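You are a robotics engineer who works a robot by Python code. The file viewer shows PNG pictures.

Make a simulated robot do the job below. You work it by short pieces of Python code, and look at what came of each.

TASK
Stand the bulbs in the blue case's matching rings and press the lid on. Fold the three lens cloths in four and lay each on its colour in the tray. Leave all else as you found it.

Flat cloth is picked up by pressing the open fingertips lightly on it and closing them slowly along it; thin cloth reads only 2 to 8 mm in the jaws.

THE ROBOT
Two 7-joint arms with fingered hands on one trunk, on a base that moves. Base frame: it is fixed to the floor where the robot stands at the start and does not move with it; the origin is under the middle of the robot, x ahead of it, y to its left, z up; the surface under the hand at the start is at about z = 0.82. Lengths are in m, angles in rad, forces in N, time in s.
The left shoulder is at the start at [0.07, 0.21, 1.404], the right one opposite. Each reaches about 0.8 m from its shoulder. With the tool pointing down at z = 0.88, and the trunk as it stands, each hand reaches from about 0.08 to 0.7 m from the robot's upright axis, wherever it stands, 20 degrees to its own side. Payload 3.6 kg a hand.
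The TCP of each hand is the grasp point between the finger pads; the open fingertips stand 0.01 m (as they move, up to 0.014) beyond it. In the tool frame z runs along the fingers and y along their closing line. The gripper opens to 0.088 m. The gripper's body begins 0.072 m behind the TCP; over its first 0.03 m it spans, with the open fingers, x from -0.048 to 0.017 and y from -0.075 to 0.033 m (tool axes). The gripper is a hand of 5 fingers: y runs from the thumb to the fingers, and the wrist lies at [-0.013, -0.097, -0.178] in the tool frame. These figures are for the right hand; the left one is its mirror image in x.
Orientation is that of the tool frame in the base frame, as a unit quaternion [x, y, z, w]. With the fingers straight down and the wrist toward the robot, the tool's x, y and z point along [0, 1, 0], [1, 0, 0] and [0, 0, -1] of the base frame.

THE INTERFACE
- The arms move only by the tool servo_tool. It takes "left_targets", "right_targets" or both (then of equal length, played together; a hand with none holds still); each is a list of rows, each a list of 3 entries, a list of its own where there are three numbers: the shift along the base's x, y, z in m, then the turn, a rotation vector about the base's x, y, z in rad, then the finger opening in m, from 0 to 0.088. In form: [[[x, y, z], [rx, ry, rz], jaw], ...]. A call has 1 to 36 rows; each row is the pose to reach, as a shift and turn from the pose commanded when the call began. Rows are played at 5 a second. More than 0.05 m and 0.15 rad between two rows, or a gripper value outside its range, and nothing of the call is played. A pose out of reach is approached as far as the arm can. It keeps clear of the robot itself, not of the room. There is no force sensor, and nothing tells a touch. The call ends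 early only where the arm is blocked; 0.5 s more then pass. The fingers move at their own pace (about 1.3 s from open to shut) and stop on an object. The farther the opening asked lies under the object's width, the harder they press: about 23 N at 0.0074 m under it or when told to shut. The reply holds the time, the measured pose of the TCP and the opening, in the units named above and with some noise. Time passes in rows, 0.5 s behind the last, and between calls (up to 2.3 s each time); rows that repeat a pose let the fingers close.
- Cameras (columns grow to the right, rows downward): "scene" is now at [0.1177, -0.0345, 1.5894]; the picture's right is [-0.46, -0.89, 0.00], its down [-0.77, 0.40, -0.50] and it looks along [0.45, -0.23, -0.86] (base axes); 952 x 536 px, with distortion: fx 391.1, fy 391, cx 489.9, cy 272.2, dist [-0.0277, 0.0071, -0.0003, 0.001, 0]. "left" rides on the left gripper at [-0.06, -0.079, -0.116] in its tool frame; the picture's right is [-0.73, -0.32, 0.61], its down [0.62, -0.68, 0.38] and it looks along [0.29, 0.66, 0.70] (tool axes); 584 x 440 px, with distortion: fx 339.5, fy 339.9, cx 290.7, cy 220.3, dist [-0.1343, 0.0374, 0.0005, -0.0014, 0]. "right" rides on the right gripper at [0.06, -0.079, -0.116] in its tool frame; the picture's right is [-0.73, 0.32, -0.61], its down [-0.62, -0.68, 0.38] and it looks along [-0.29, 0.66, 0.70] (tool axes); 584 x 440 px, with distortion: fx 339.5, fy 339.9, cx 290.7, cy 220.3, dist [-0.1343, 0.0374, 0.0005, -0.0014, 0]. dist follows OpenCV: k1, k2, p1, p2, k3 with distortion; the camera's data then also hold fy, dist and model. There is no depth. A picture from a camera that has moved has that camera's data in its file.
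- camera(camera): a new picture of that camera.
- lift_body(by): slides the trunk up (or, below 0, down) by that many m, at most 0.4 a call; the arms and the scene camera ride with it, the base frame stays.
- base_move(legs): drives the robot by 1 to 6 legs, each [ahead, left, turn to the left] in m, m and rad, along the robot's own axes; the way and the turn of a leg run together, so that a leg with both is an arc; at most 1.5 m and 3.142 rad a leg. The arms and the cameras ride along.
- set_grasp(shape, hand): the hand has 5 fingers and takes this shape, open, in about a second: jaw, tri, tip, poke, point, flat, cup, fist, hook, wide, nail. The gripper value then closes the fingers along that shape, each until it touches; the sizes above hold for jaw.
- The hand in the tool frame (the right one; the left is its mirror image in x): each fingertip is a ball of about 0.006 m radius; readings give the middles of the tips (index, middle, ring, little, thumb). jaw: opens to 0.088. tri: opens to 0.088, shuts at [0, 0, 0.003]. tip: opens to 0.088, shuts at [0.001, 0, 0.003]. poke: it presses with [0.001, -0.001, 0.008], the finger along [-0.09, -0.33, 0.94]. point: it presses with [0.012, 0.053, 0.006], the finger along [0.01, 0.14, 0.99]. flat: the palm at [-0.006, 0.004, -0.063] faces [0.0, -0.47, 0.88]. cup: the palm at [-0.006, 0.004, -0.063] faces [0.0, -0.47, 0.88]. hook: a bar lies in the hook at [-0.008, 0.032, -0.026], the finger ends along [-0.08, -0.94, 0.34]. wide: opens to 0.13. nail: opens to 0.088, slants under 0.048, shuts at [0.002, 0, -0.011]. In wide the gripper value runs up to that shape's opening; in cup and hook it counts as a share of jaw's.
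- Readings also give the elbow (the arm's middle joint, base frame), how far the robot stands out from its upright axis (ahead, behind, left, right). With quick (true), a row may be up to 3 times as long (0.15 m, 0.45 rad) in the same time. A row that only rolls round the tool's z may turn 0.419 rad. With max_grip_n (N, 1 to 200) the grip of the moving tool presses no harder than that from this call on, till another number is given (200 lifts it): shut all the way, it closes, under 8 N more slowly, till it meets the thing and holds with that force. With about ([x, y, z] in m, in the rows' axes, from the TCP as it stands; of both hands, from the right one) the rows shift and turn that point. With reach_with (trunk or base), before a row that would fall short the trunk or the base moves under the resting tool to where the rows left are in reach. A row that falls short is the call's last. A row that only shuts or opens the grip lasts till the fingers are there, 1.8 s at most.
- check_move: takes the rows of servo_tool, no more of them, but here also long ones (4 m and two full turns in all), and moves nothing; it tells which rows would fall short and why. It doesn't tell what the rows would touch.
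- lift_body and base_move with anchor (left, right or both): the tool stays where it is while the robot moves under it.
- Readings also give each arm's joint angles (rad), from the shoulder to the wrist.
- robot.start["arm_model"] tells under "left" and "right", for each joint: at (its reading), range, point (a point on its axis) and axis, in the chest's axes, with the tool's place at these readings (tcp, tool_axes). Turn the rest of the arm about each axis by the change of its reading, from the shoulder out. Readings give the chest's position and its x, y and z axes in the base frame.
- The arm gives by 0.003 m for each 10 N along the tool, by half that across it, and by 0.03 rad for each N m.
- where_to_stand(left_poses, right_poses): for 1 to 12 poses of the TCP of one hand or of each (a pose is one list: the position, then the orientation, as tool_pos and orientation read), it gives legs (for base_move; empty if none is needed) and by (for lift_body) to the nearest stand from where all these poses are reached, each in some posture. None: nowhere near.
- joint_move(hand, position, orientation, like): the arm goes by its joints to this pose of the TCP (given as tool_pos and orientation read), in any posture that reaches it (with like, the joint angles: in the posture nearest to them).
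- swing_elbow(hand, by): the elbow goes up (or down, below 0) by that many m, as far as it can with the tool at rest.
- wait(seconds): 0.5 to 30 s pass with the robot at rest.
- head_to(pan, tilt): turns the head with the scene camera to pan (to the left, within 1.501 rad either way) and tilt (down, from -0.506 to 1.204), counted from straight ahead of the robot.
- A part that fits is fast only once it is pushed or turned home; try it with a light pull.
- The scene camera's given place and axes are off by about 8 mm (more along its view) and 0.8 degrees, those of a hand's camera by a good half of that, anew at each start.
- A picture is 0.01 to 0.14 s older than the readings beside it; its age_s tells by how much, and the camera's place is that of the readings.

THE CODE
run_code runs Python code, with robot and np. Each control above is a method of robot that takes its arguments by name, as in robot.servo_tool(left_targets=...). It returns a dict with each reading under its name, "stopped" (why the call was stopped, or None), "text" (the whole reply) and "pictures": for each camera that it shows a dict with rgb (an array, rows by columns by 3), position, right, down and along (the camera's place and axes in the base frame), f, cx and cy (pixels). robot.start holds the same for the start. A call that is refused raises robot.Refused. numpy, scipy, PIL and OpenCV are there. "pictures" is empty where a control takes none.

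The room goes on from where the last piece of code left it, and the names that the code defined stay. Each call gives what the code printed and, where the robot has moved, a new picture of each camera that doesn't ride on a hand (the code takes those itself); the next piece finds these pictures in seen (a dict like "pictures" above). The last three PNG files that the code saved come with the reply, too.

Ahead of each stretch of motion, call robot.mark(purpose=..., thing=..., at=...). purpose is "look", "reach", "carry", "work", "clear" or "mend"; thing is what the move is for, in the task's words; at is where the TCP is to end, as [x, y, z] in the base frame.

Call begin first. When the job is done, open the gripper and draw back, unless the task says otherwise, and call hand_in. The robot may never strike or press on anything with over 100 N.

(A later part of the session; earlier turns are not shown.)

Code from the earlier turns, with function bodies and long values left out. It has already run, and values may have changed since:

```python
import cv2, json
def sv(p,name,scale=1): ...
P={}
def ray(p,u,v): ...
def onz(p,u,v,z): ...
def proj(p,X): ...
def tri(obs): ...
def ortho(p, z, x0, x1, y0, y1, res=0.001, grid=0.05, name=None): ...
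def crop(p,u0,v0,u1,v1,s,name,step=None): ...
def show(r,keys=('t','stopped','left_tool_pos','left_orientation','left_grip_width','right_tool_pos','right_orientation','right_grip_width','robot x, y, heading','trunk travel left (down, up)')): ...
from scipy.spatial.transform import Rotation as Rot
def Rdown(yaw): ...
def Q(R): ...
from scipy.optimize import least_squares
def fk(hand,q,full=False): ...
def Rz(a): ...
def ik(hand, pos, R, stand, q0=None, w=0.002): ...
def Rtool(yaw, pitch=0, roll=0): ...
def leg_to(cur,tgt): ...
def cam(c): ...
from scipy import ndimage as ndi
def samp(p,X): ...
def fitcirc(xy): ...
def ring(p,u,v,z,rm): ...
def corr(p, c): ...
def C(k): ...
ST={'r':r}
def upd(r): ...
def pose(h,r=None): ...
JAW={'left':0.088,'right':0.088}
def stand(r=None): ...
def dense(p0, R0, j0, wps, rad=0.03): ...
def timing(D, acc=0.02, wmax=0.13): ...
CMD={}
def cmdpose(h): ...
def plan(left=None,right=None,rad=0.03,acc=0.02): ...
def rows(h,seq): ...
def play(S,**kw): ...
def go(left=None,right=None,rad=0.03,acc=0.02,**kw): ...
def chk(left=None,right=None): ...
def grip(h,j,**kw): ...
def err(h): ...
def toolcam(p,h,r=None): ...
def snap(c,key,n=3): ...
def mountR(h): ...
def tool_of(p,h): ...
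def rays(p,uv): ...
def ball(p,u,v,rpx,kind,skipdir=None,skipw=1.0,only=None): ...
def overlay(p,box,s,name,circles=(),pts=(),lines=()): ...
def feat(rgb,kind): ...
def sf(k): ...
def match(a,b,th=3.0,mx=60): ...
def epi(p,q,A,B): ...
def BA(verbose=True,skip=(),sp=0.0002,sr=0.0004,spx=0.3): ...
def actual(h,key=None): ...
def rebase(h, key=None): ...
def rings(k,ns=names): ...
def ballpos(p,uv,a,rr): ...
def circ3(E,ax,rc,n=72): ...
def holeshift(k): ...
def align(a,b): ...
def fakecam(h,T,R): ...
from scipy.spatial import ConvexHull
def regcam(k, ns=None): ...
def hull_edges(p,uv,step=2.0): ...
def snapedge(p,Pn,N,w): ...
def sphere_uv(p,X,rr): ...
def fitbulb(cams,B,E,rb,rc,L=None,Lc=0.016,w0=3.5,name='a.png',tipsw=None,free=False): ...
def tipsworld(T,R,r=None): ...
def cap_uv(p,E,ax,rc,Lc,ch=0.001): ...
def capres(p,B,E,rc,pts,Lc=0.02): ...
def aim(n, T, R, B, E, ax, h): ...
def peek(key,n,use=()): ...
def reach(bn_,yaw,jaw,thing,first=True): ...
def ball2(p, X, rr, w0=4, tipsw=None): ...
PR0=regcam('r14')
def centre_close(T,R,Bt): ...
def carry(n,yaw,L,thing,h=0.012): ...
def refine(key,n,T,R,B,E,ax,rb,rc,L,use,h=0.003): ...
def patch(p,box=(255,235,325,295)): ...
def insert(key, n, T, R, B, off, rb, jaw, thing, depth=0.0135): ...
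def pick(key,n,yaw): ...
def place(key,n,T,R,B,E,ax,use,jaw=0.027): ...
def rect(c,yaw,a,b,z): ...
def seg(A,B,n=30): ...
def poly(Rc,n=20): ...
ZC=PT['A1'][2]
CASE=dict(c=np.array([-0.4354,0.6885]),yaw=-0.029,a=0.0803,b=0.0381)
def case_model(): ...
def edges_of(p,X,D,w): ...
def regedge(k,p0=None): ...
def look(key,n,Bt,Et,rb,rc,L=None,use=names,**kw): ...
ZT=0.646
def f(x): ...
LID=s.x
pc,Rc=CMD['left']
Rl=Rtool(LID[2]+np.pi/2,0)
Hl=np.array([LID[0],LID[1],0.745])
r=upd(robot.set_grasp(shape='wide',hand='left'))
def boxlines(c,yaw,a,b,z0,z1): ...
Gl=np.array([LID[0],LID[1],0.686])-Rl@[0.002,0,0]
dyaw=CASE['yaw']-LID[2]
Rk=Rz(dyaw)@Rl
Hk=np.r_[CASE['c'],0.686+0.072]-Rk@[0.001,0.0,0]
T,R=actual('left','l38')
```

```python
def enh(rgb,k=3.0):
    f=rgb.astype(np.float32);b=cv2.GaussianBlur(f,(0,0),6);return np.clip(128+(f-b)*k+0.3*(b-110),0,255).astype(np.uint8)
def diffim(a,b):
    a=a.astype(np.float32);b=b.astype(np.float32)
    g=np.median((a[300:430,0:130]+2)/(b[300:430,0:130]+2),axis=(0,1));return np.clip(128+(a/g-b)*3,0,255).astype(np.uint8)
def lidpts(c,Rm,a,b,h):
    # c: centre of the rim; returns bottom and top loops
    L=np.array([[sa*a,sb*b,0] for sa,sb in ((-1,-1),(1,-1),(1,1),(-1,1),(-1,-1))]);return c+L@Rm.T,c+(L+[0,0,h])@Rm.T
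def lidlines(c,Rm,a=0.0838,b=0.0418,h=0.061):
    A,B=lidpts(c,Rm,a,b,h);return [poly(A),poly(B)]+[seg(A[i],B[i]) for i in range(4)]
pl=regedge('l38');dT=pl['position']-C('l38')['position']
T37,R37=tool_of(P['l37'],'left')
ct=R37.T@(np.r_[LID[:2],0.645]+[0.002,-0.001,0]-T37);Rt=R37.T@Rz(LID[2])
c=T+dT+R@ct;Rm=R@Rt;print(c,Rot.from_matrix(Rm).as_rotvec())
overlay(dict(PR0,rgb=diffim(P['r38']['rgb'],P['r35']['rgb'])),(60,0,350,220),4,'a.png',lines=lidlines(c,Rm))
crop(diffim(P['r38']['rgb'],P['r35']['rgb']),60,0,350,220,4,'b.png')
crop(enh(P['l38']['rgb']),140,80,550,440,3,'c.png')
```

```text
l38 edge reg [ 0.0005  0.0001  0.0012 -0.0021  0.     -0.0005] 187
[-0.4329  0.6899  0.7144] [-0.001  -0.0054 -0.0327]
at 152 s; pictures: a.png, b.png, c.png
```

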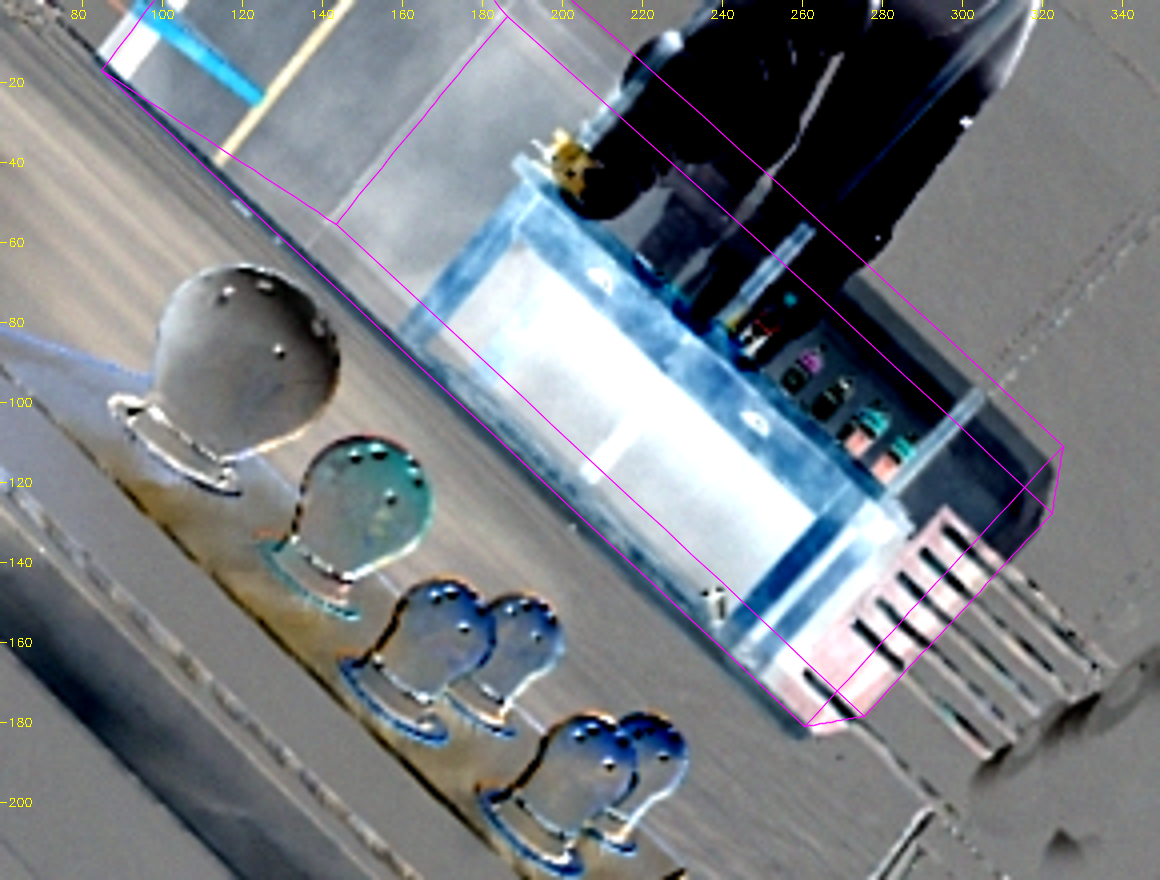

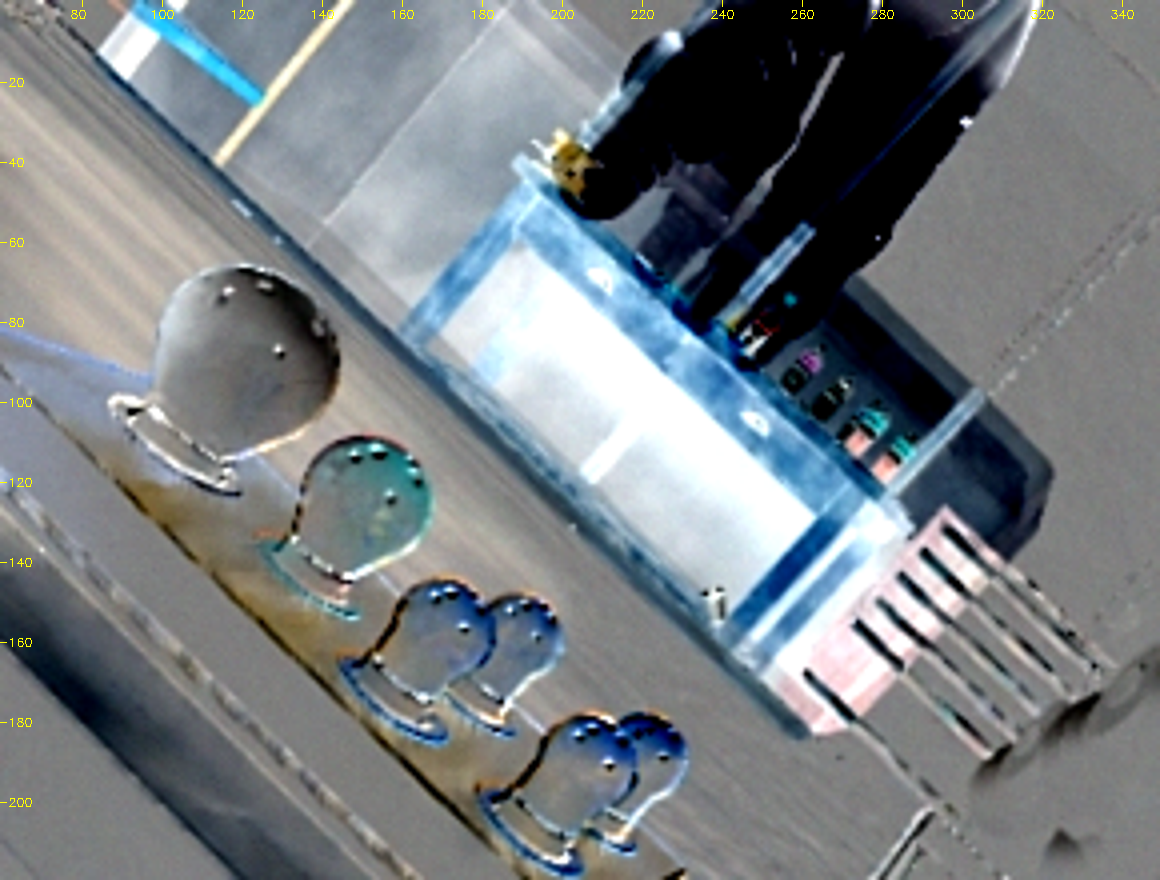

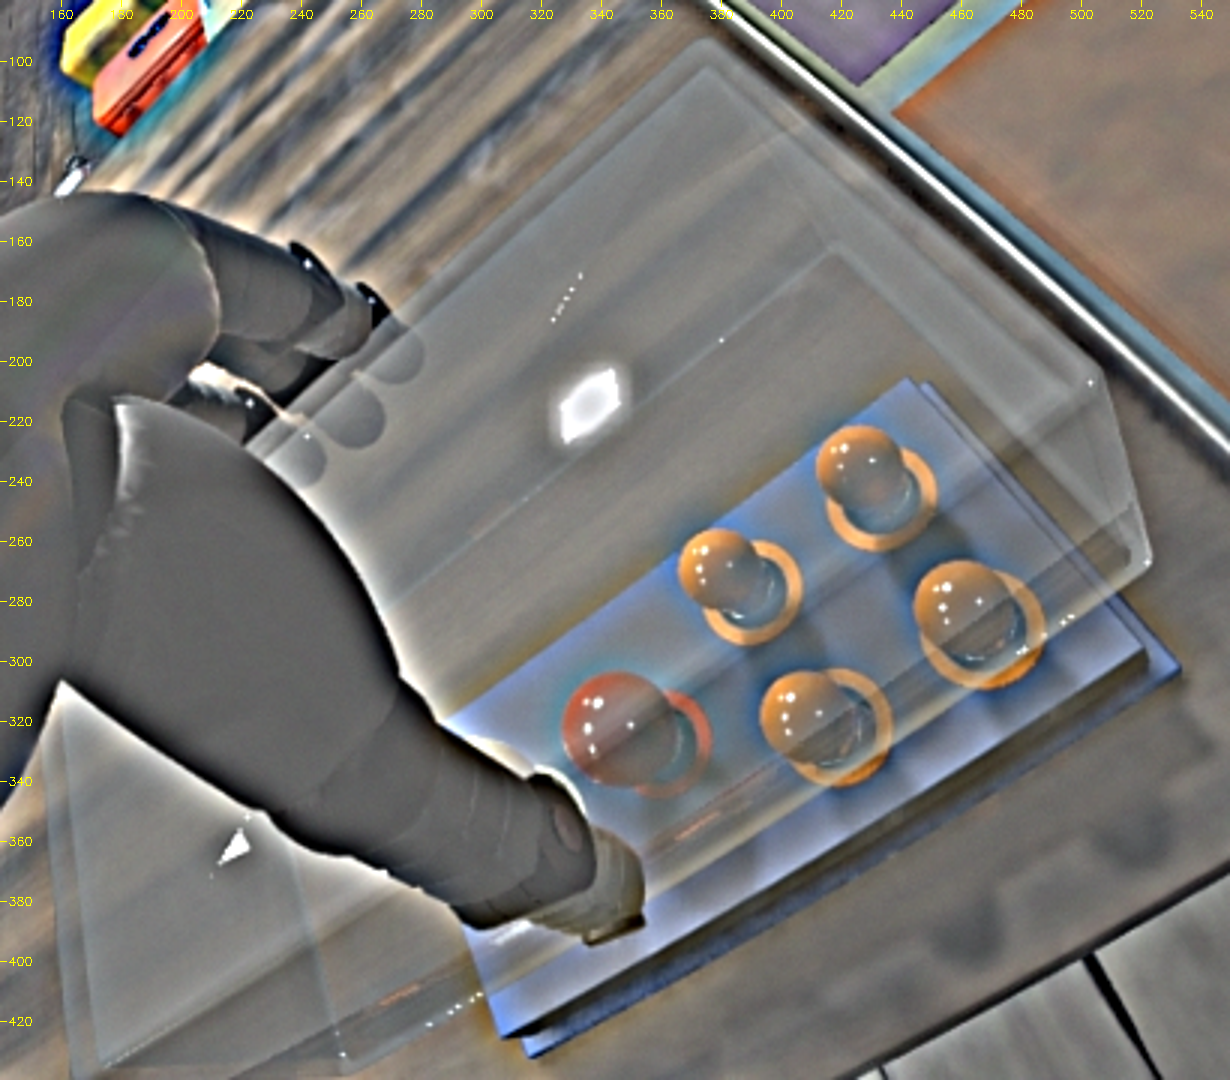

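```python
T=T+dT;CMD['left']=(T,R)
dR=Rz(CASE['yaw'])@Rm.T
tgt=np.r_[CASE['c'],ZC+0.0065]-dR@(c-T);Rn=dR@R
robot.mark(purpose='carry',thing='lid',at=tgt.tolist())
go(left=[(tgt+[0,0,0.035],Rn,0.06,0.01),(tgt,Rn,0.06,0.01)],rad=0.008)
T,R=actual('left','l39');snap('right','r39');snap('scene','s39');err('left');print(T-tgt,ST['r']['left_joint angles'])
pl=regedge('l39');dT=pl['position']-C('l39')['position'];c=T+dT+R@ct;Rm=R@Rt;print(c,Rot.from_matrix(Rm).as_rotvec())
crop(enh(P['l39']['rgb']),400,130,560,310,6,'a.png')
crop(enh(P['l39']['rgb']),200,330,400,440,6,'b.png')
crop(diffim(P['r39']['rgb'],P['r35']['rgb']),20,10,310,270,4,'c.png')
```

```text
left at [-0.4374  0.6865  0.7127] err [-0.0038 -0.0014 -0.0017] [0.0006 0.0055 0.0046] grip 0.0813
[-0.0029 -0.001  -0.0014] [1.201, -0.284, -1.794, 0.684, 0.766, -1.372, 1.864]
l39 edge reg [-0.0007 -0.0005 -0.0016  0.      0.0001 -0.0014] 96
[-0.4382  0.687   0.6699] [-0.0015  0.005  -0.0249]
at 155 s; pictures: scene, a.png, b.png, c.png
```

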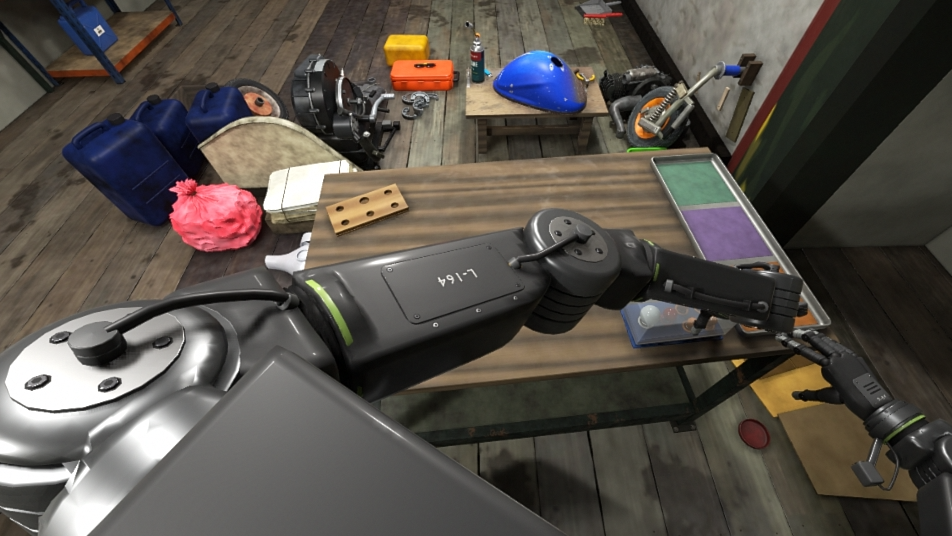

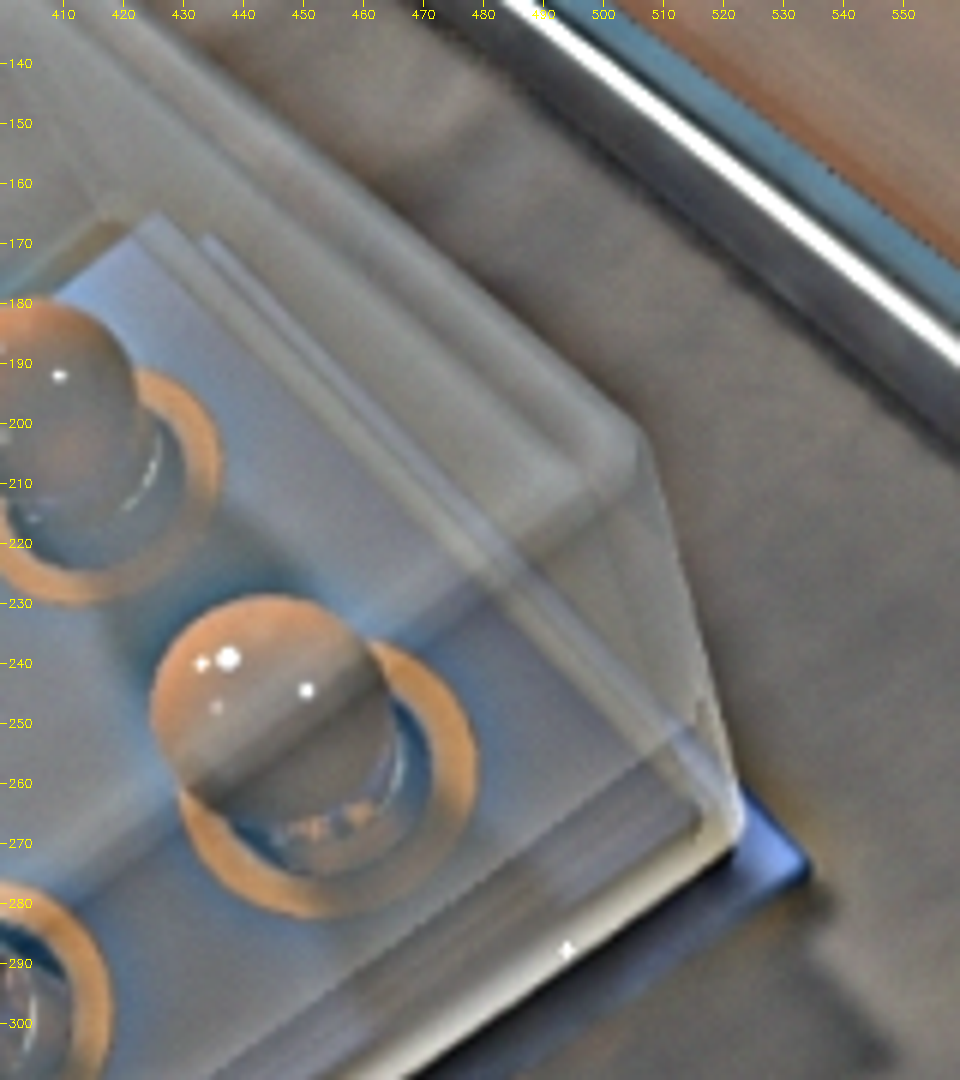

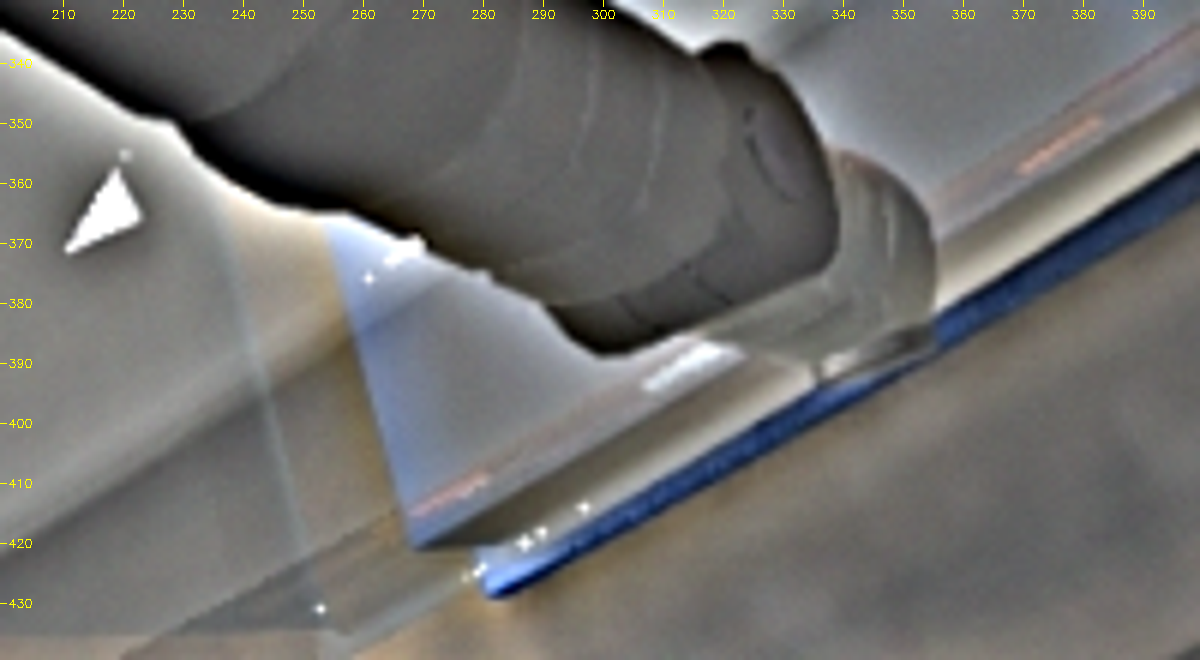

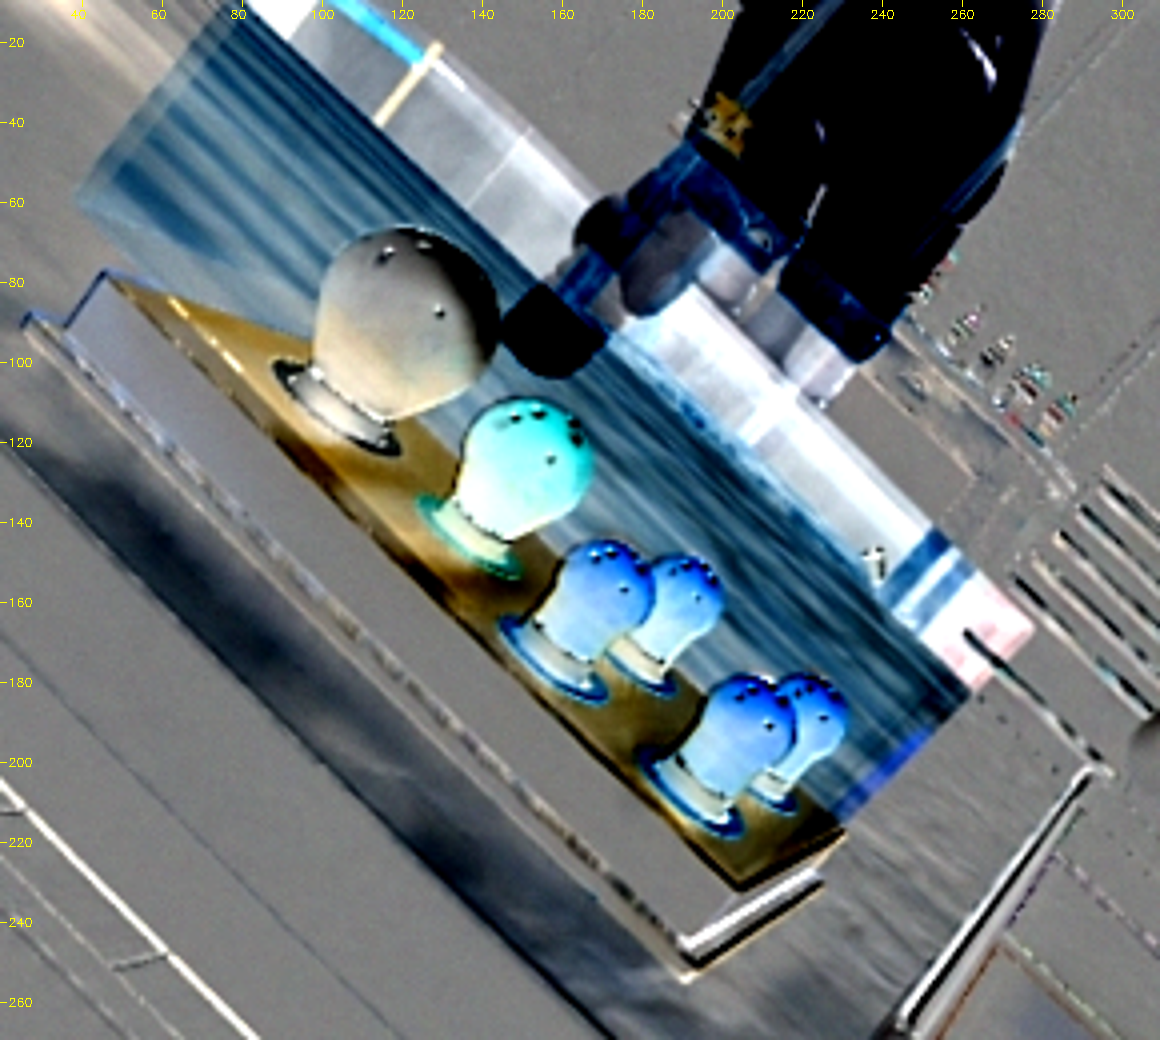

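```python
def caselines(): 
    return [poly(rect(CASE['c'],CASE['yaw'],CASE['a'],CASE['b'],ZC)),poly(rect(CASE['c'],CASE['yaw'],CASE['a']+0.004,CASE['b']+0.004,ZC-0.014))]
overlay(dict(pl,rgb=enh(P['l39']['rgb'])),(200,130,560,440),4,'a.png',lines=caselines())
crop(P['r39'],15,20,135,140,9,'b.png');crop(P['r39'],170,150,290,270,9,'c.png')
```

```text
at 155 s; pictures: a.png, b.png, c.png
```

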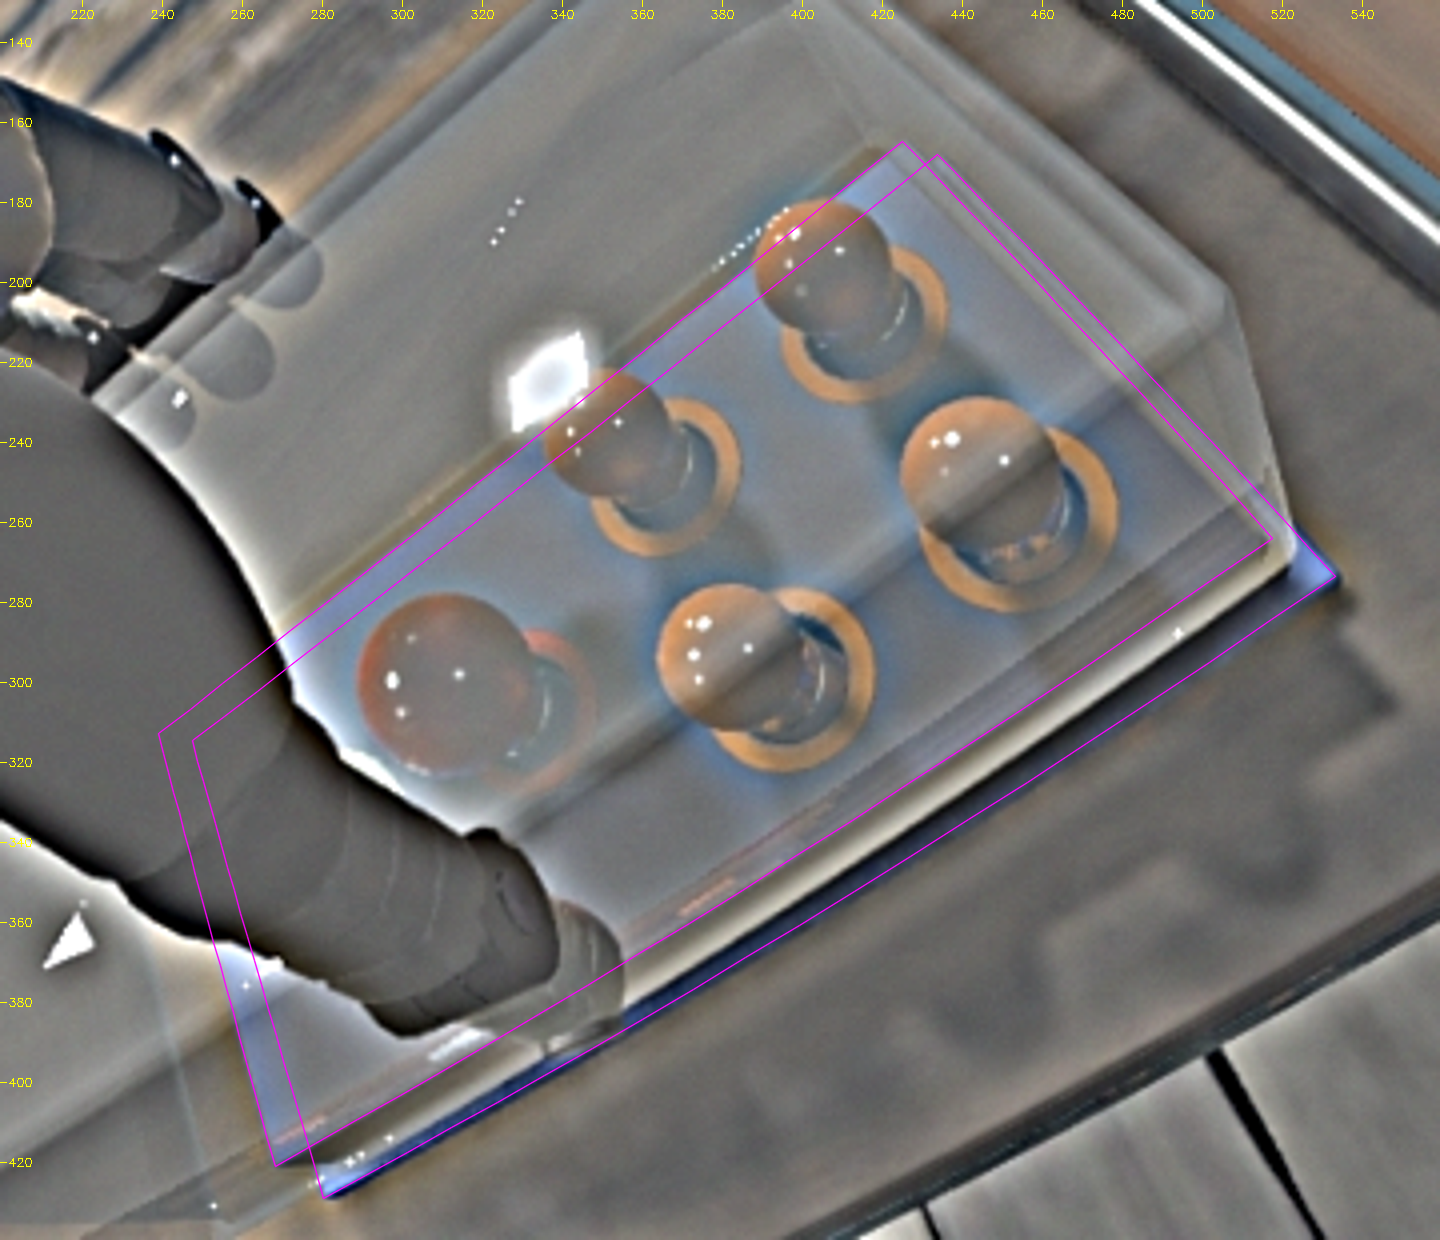

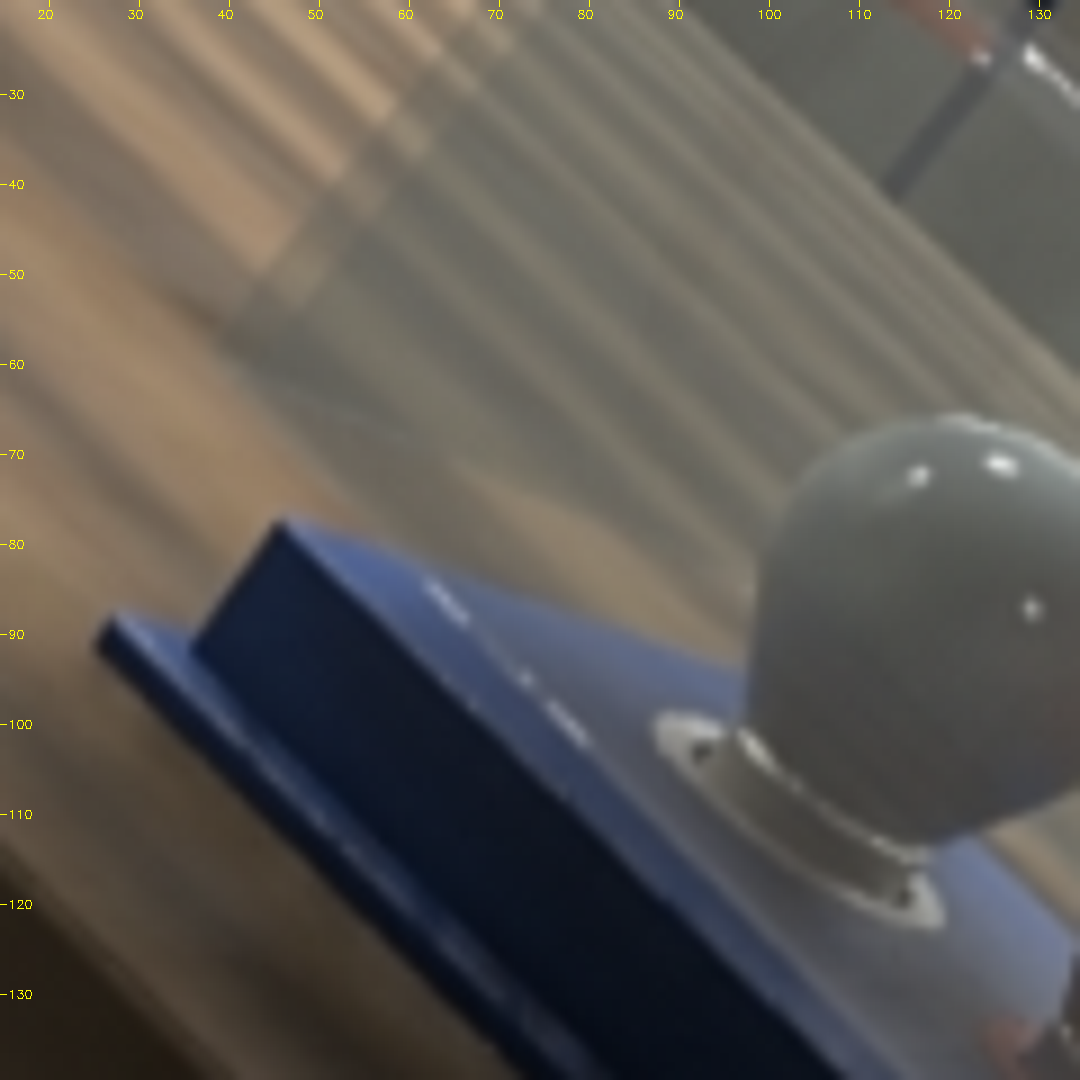

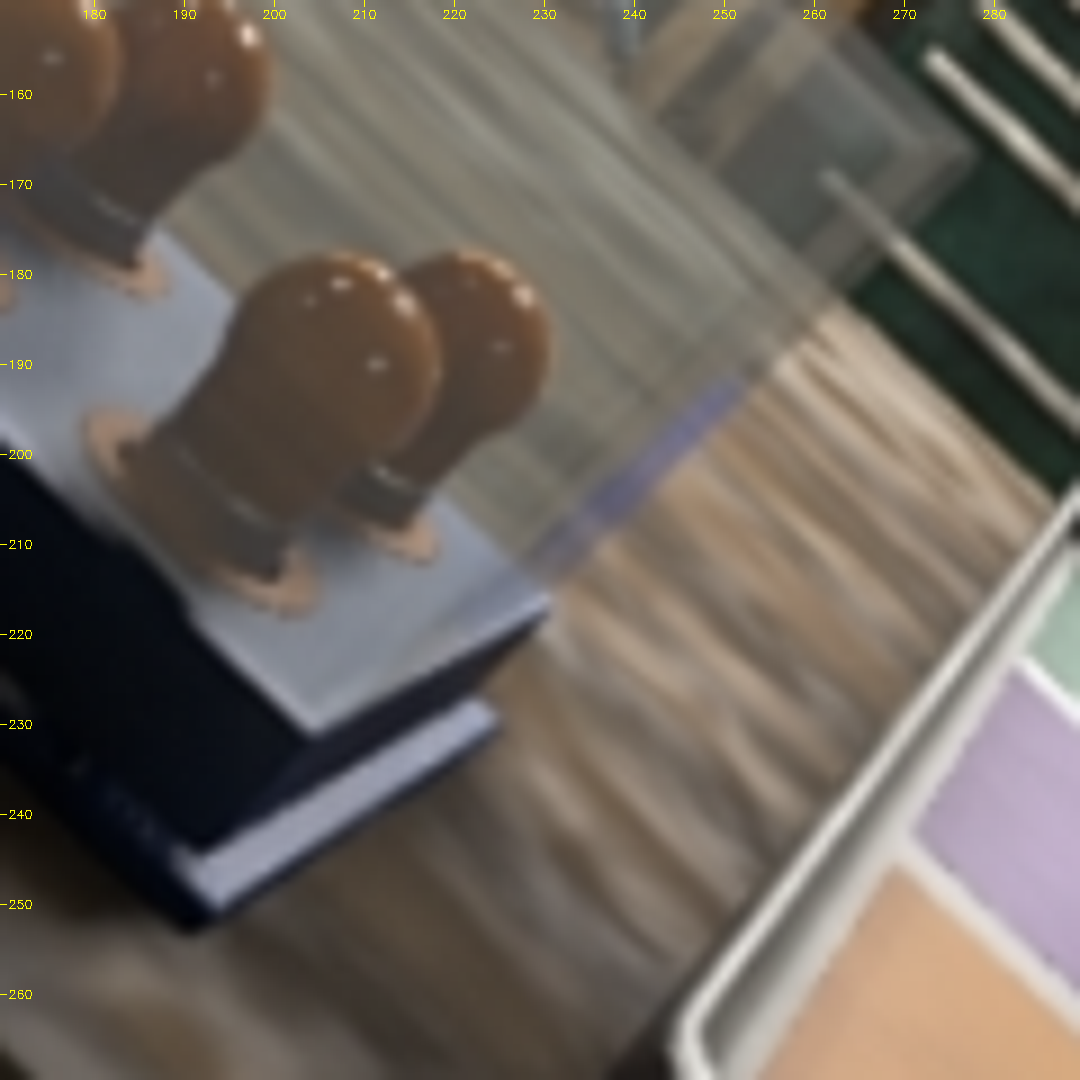

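```python
def lidcloud(c,Rm,a,b,h,rr):
    pts=[];an=np.linspace(0,np.pi/2,6)
    for sa,sb in ((-1,-1),(1,-1),(1,1),(-1,1)):
        o=np.array([sa*(a-rr),sb*(b-rr),0])
        for t in an:
            d=np.array([sa*np.cos(t),sb*np.sin(t),0]);pts.append(o+rr*d)
            for e in an: pts.append(o+rr*d*np.cos(e)+[0,0,h-rr+rr*np.sin(e)])
    return c+np.array(pts)@Rm.T
def undist(p,uv):
    K=np.array([[p['f'],0,p['cx']],[0,p.get('fy',p['f']),p['cy']],[0,0,1.]])
    return cv2.undistortPointsIter(np.array(uv,float).reshape(-1,1,2),K,np.array(p['dist'],float),None,None,(3,50,1e-9))[:,0]*p['f']
def pin(p,X):
    c=(np.atleast_2d(X)-p['position'])@np.array([p['right'],p['down'],p['along']]).T;return c[:,:2]/c[:,2:]*p['f']
def silres(p,X,uv):
    eq=ConvexHull(pin(p,X)).equations;return (undist(p,uv)@eq[:,:2].T+eq[:,2]).max(1)
def lineres(p,A,B,uv):
    a,b=pin(p,[A,B]);t=(b-a)/np.linalg.norm(b-a);return (undist(p,uv)-a)@np.array([t[1],-t[0]])
Lsil=[(520,272),(466,309.3),(400,353.5),(356,381),(280,425),(256,438.8),(508,207),(515,234),(523,263),(423,131.5),(460,161.5),(503,198),(370,93.5),(320,138),(272,182),(155,325),(159,380),(164,435)]
Lin={2:[(416,166),(385,191),(270,282)],1:[(420,167),(470,217),(508,255)],3:[(237,365),(245,400),(252.5,430)]}
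Rsil=[(39,59.5),(50,72),(64,86.5),(80,104),(100,124.5),(113,138),(170,196),(204,229.5),(39.5,55.5),(52,39.5),(66,22),(231,214.5),(245,199.5),(262,183),(277,167.5),(262,150),(250,139),(150,42),(218,222.3)]
def lidfit(obs,c0,Rm0,x1=(0.0838,0.0418,0.061,0.002,0.002)):
    def f(x):
        c=c0+x[:3];Rm=Rot.from_rotvec(x[3:6]).as_matrix()@Rm0;a,b,h,rr,t=x[6:];X=lidcloud(c,Rm,a,b,h,rr);A,_=lidpts(c,Rm,a-t,b-t,h);res=[]
        for p,sil,inn in obs:
            res.append(silres(p,X,sil))
            for i,uv in inn.items(): res.append(lineres(p,A[i],A[i+1],uv))
        res.append((x[6:]-x1)/0.002);return np.concatenate(res)
    s=least_squares(f,np.r_[np.zeros(6),x1],x_scale=0.001,loss='soft_l1',f_scale=0.5);x=s.x
    print(np.round(s.fun,1));sd=np.sqrt(np.diag(np.linalg.inv(s.jac.T@s.jac)))*0.5
    c=c0+x[:3];Rm=Rot.from_rotvec(x[3:6]).as_matrix()@Rm0
    print('rim centre - case',c-np.r_[CASE['c'],ZC],'turn',Rot.from_matrix(Rm@Rz(CASE['yaw']).T).as_rotvec(),'dims',x[6:],'sd',sd)
    return c,Rm,x[6:]
pr=dict(PR0,rgb=P['r39']['rgb'])
c,Rm,dims=lidfit([(pl,Lsil,Lin),(pr,Rsil,{})],c,Rm)
```

```text
[ 0.3 -0.1  0.3  0.2 -0.8 -0.6  0.1 -0.3  0.3 -0.2  0.7  1.5  1.3  1.
  0.1 -0.5 -0.9 -1.7  0.8  0.7 -0.   0.2  0.5 -0.3 -0.9 -1.2 -0.9 -0.8
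  0.  -0.   0.6  0.4  0.4  0.2 -0.2 -0.5  0.   0.6 -0.4 -1.1 -0.7 -0.1
  1.5  0.6 -1.9 -0.8  0.4  0.9  0.4 -0.7 -0.3]
rim centre - case [-0.0046 -0.0002  0.0027] turn [-0.0396  0.0377  0.0255] dims [0.0847 0.0436 0.0618 0.0007 0.0014] sd [0.0001 0.0003 0.0002 0.0043 0.0021 0.0023 0.0003 0.0003 0.0003 0.0007
 0.0003]
at 155 s; pictures: none, as the robot has not moved
```

```python
crop(enh(P['l35']['rgb']),390,135,550,320,6,'a.png');crop(enh(P['l37']['rgb']),350,75,540,290,5,'b.png');crop(enh(P['l37']['rgb']),140,290,400,440,5,'c.png')
```

```text
at 155 s; pictures: a.png, b.png, c.png
```

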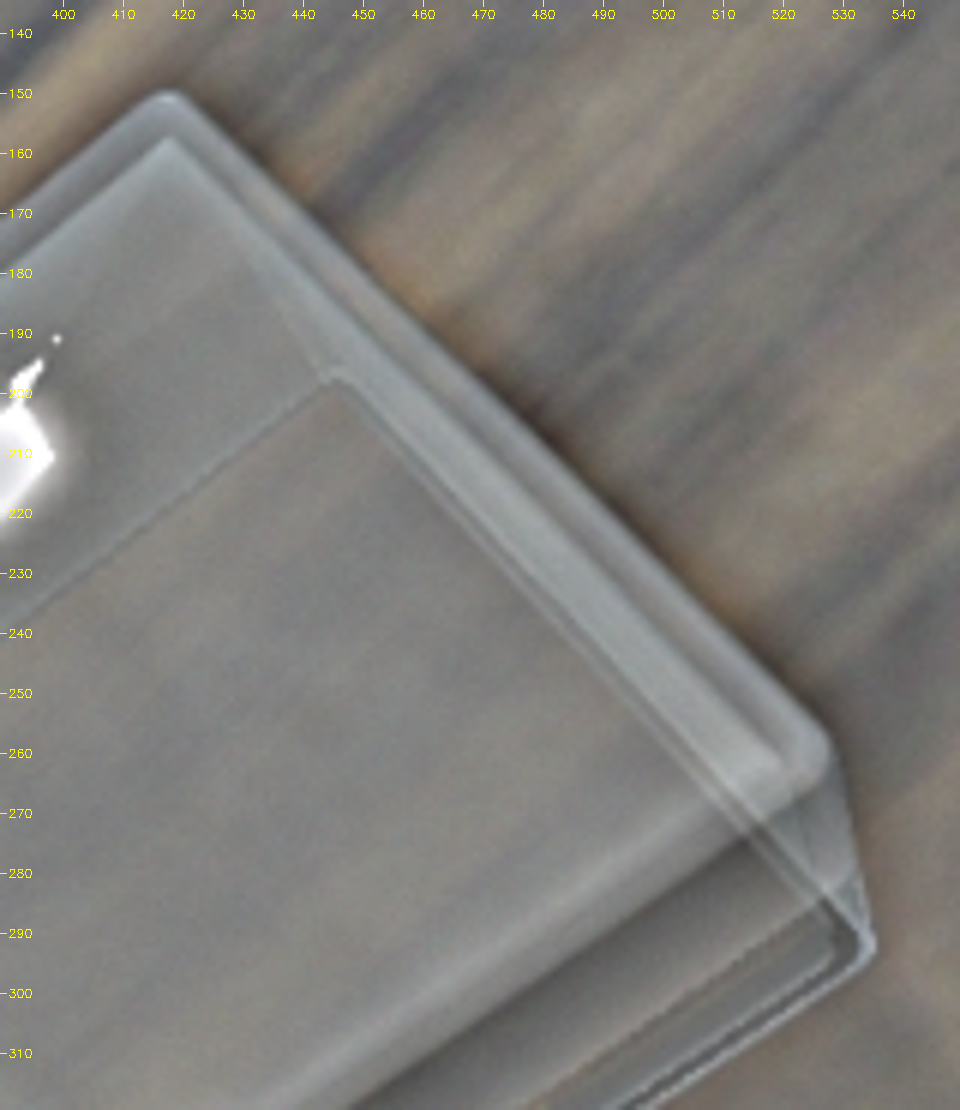

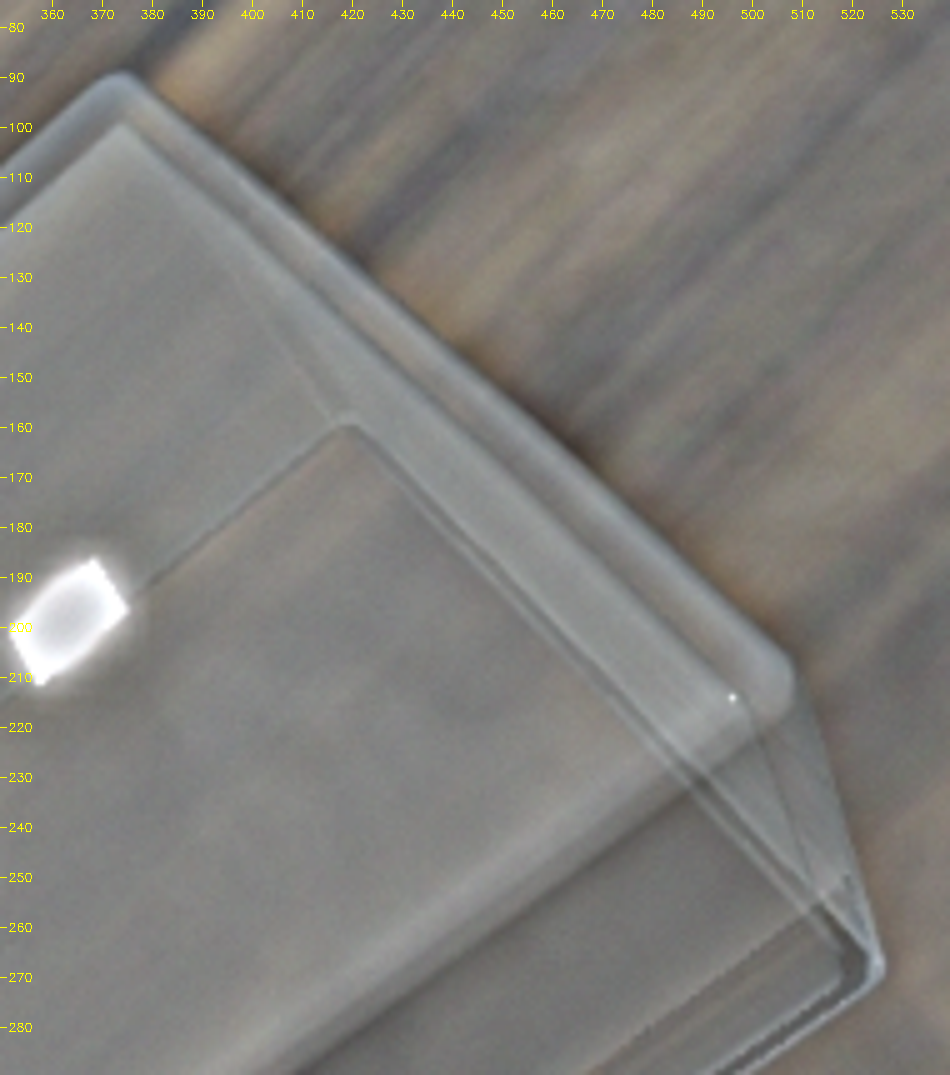

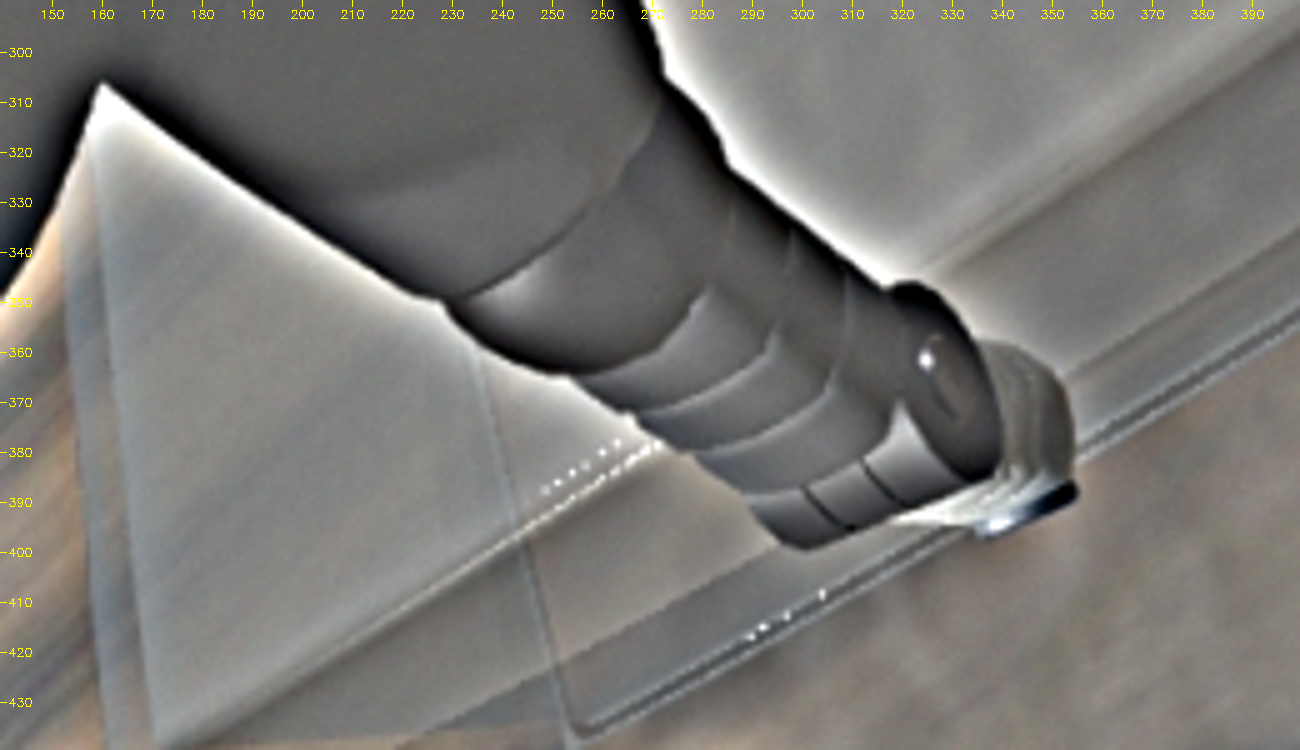

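```python
def snapline(F,uv,N,w,half=5,sign=None):
    ts=np.arange(-w-1.5,w+1.5,0.1);Tn=np.c_[-N[:,1],N[:,0]];ss=np.arange(-half,half+0.1,1.0)
    U=uv[:,None,None,:]+ts[None,:,None,None]*N[:,None,None,:]+ss[None,None,:,None]*Tn[:,None,None,:]
    S=np.stack([ndi.map_coordinates(F[...,c],[U[...,1],U[...,0]],order=1,mode='nearest').mean(2) for c in range(F.shape[2])],2)
    G=ndi.gaussian_filter1d(S,5,axis=1,order=1)*10
    g=np.linalg.norm(G,axis=2) if sign is None else np.maximum(0,sign*G.sum(2))
    g=g*np.exp(-0.5*(ts/(2*w))**2);j=g.argmax(1)
    return uv+ts[j][:,None]*N,(np.abs(ts[j])<w),g.max(1)
def lidfeat(rgb):
    f=rgb.astype(float)+6;return (np.log(f[...,2])-0.6*np.log(f[...,0]))[...,None]
def handmask(p,hand='left'):
    return None
def sil_obs(p,F,c,Rm,d,w,keep):
    uv=proj(p,lidcloud(c,Rm,*d[:4]))
    A,B=lidpts(c,Rm,d[0]-0.3*d[3],d[1]-0.3*d[3],d[2]-0.3*d[3]);out=[]
    X=lidcloud(c,Rm,*d[:4]);h=ConvexHull(pin(p,X));V=X[h.vertices]
    for i in range(len(V)):
        a,b=V[i],V[(i+1)%len(V)]
        if np.linalg.norm(a-b)<0.02: continue
        s=seg(a,b,int(np.linalg.norm(a-b)/0.005))[1:-1];u=proj(p,s);t=proj(p,s+(b-a)*0.01)-u;N=np.c_[t[:,1],-t[:,0]];N/=np.linalg.norm(N,axis=1)[:,None]
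        U,ok,g=snapline(F,u,N,w,4,sign=None)
        ok&=(u[:,0]>5)&(u[:,0]<579)&(u[:,1]>5)&(u[:,1]<435)&keep(u)&(g>0.012);out+=list(U[ok])
    return np.array(out)
def keepL(u):
    from matplotlib.path import Path
    return ~Path([(0,100),(245,140),(285,180),(262,215),(280,290),(345,335),(368,380),(372,440),(345,440),(340,405),(290,405),(215,360),(160,325),(100,420),(0,440)]).contains_points(u)
def keepL(u):
    pg=np.array([(0,100),(245,140),(285,180),(262,215),(280,290),(345,335),(368,380),(372,425),(340,408),(290,405),(215,360),(160,330),(100,420),(0,440)],np.float32)
    return np.array([cv2.pointPolygonTest(pg,(float(a),float(b)),False)<0 for a,b in u])
def keepL35(u): return keepL(u)&~((u[:,0]>275)&(u[:,0]<375)&(u[:,1]>350))&~((u[:,0]<260)&(u[:,1]<375))
keepR=lambda u: ~((u[:,0]>160)&(u[:,0]<250)&(u[:,1]<0.9*u[:,0]-80))
p38=regedge('l38');p39=regedge('l39')
Fl=lambda k:lidfeat(P[k]['rgb'])
Fr=lambda k:np.log((P[k]['rgb'].astype(float)+8)/(P['r35']['rgb'].astype(float)+8))*0.5
T38,R38=tool_of(P['l38'],'left');T38=T38+p38['position']-C('l38')['position'];T39,R39=T+dT,R
M=[dict(c=np.r_[LID[:2],ZT],R=Rz(LID[2]),level=True,v=[(C('l35'),Fl('l35'),keepL35)]),
   dict(c=np.r_[LID[:2],ZT]+[0.002,-0.001,0],R=Rz(LID[2]),level=True,v=[(C('l37'),Fl('l37'),keepL)]),
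   dict(c=T38+R38@R39.T@(c-T39),R=R38@R39.T@Rm,level=False,v=[(p38,Fl('l38'),keepL),(PR0,Fr('r38'),keepR)]),
   dict(c=c.copy(),R=Rm.copy(),level=False,v=[(p39,Fl('l39'),keepL),(PR0,Fr('r39'),keepR)])]
def jointfit(M,d,ws=(5,3.5,2.5,1.5),fixd=False):
    d=np.array(d,float);d0=d.copy()
    for w in ws:
        for m in M: m['o']=[sil_obs(p,F,m['c'],m['R'],d,w,kp) for p,F,kp in m['v']]
        def f(x):
            res=[]
            for i,m in enumerate(M):
                y=x[4+6*i:10+6*i];X=lidcloud(m['c']+y[:3],Rot.from_rotvec(y[3:]).as_matrix()@m['R'],*x[:4])
                for (p,F,kp),o in zip(m['v'],m['o']):
                    if len(o): res.append(silres(p,X,o))
                if m['level']: res.append([(m['c'][2]+y[2]-ZT)/0.003,*(Rot.from_matrix(Rot.from_rotvec(y[3:]).as_matrix()@m['R']).as_rotvec()[:2]/0.01)])
            res.append((x[:4]-d0)/(0.00002 if fixd else 0.003));return np.concatenate(res)
        s=least_squares(f,np.r_[d,np.zeros(6*len(M))],x_scale=0.001,loss='cauchy',f_scale=0.5);x=s.x;d=x[:4]
        for i,m in enumerate(M):
            y=x[4+6*i:10+6*i];m['c']=m['c']+y[:3];m['R']=Rot.from_rotvec(y[3:]).as_matrix()@m['R']
    print('dims',d,'median res',np.median(np.abs(s.fun)).round(2),len(s.fun))
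    for m in M: print(m['c'],m['c']-np.r_[CASE['c'],ZC],Rot.from_matrix(m['R']@Rz(CASE['yaw']).T).as_rotvec(),[len(o) for o in m['o']])
    return d
DL=jointfit(M,[0.0842,0.0422,0.061,0.0015])
m=M[3]
overlay(dict(p39,rgb=P['l39']['rgb']),(140,80,550,440),3,'a.png',pts=m['o'][0],lines=lidlines(m['c'],m['R'],*DL[:3]))
overlay(dict(PR0,rgb=P['r39']['rgb']),(20,0,310,260),4,'b.png',pts=m['o'][1],lines=lidlines(m['c'],m['R'],*DL[:3]))
```

```text
l38 edge reg [ 0.0005  0.0001  0.0012 -0.0021  0.     -0.0005] 187
l39 edge reg [-0.0007 -0.0005 -0.0016  0.      0.0001 -0.0014] 96
dims [0.0852 0.0434 0.0607 0.003 ] median res 0.21 394
[-0.8547  0.8471  0.6453] [-0.4193  0.1586 -0.0178] [-0.0019  0.0065 -0.1495] [69]
[-0.8533  0.8454  0.6464] [-0.4179  0.1569 -0.0167] [-0.0046  0.005  -0.146 ] [65]
[-0.4343  0.6903  0.7133] [0.0011 0.0018 0.0502] [-0.0362  0.0191  0.0101] [67, 73]
[-0.4395  0.6877  0.6672] [-0.0041 -0.0008  0.0041] [-0.012   0.0325  0.0369] [51, 59]
at 155 s; pictures: a.png, b.png
```

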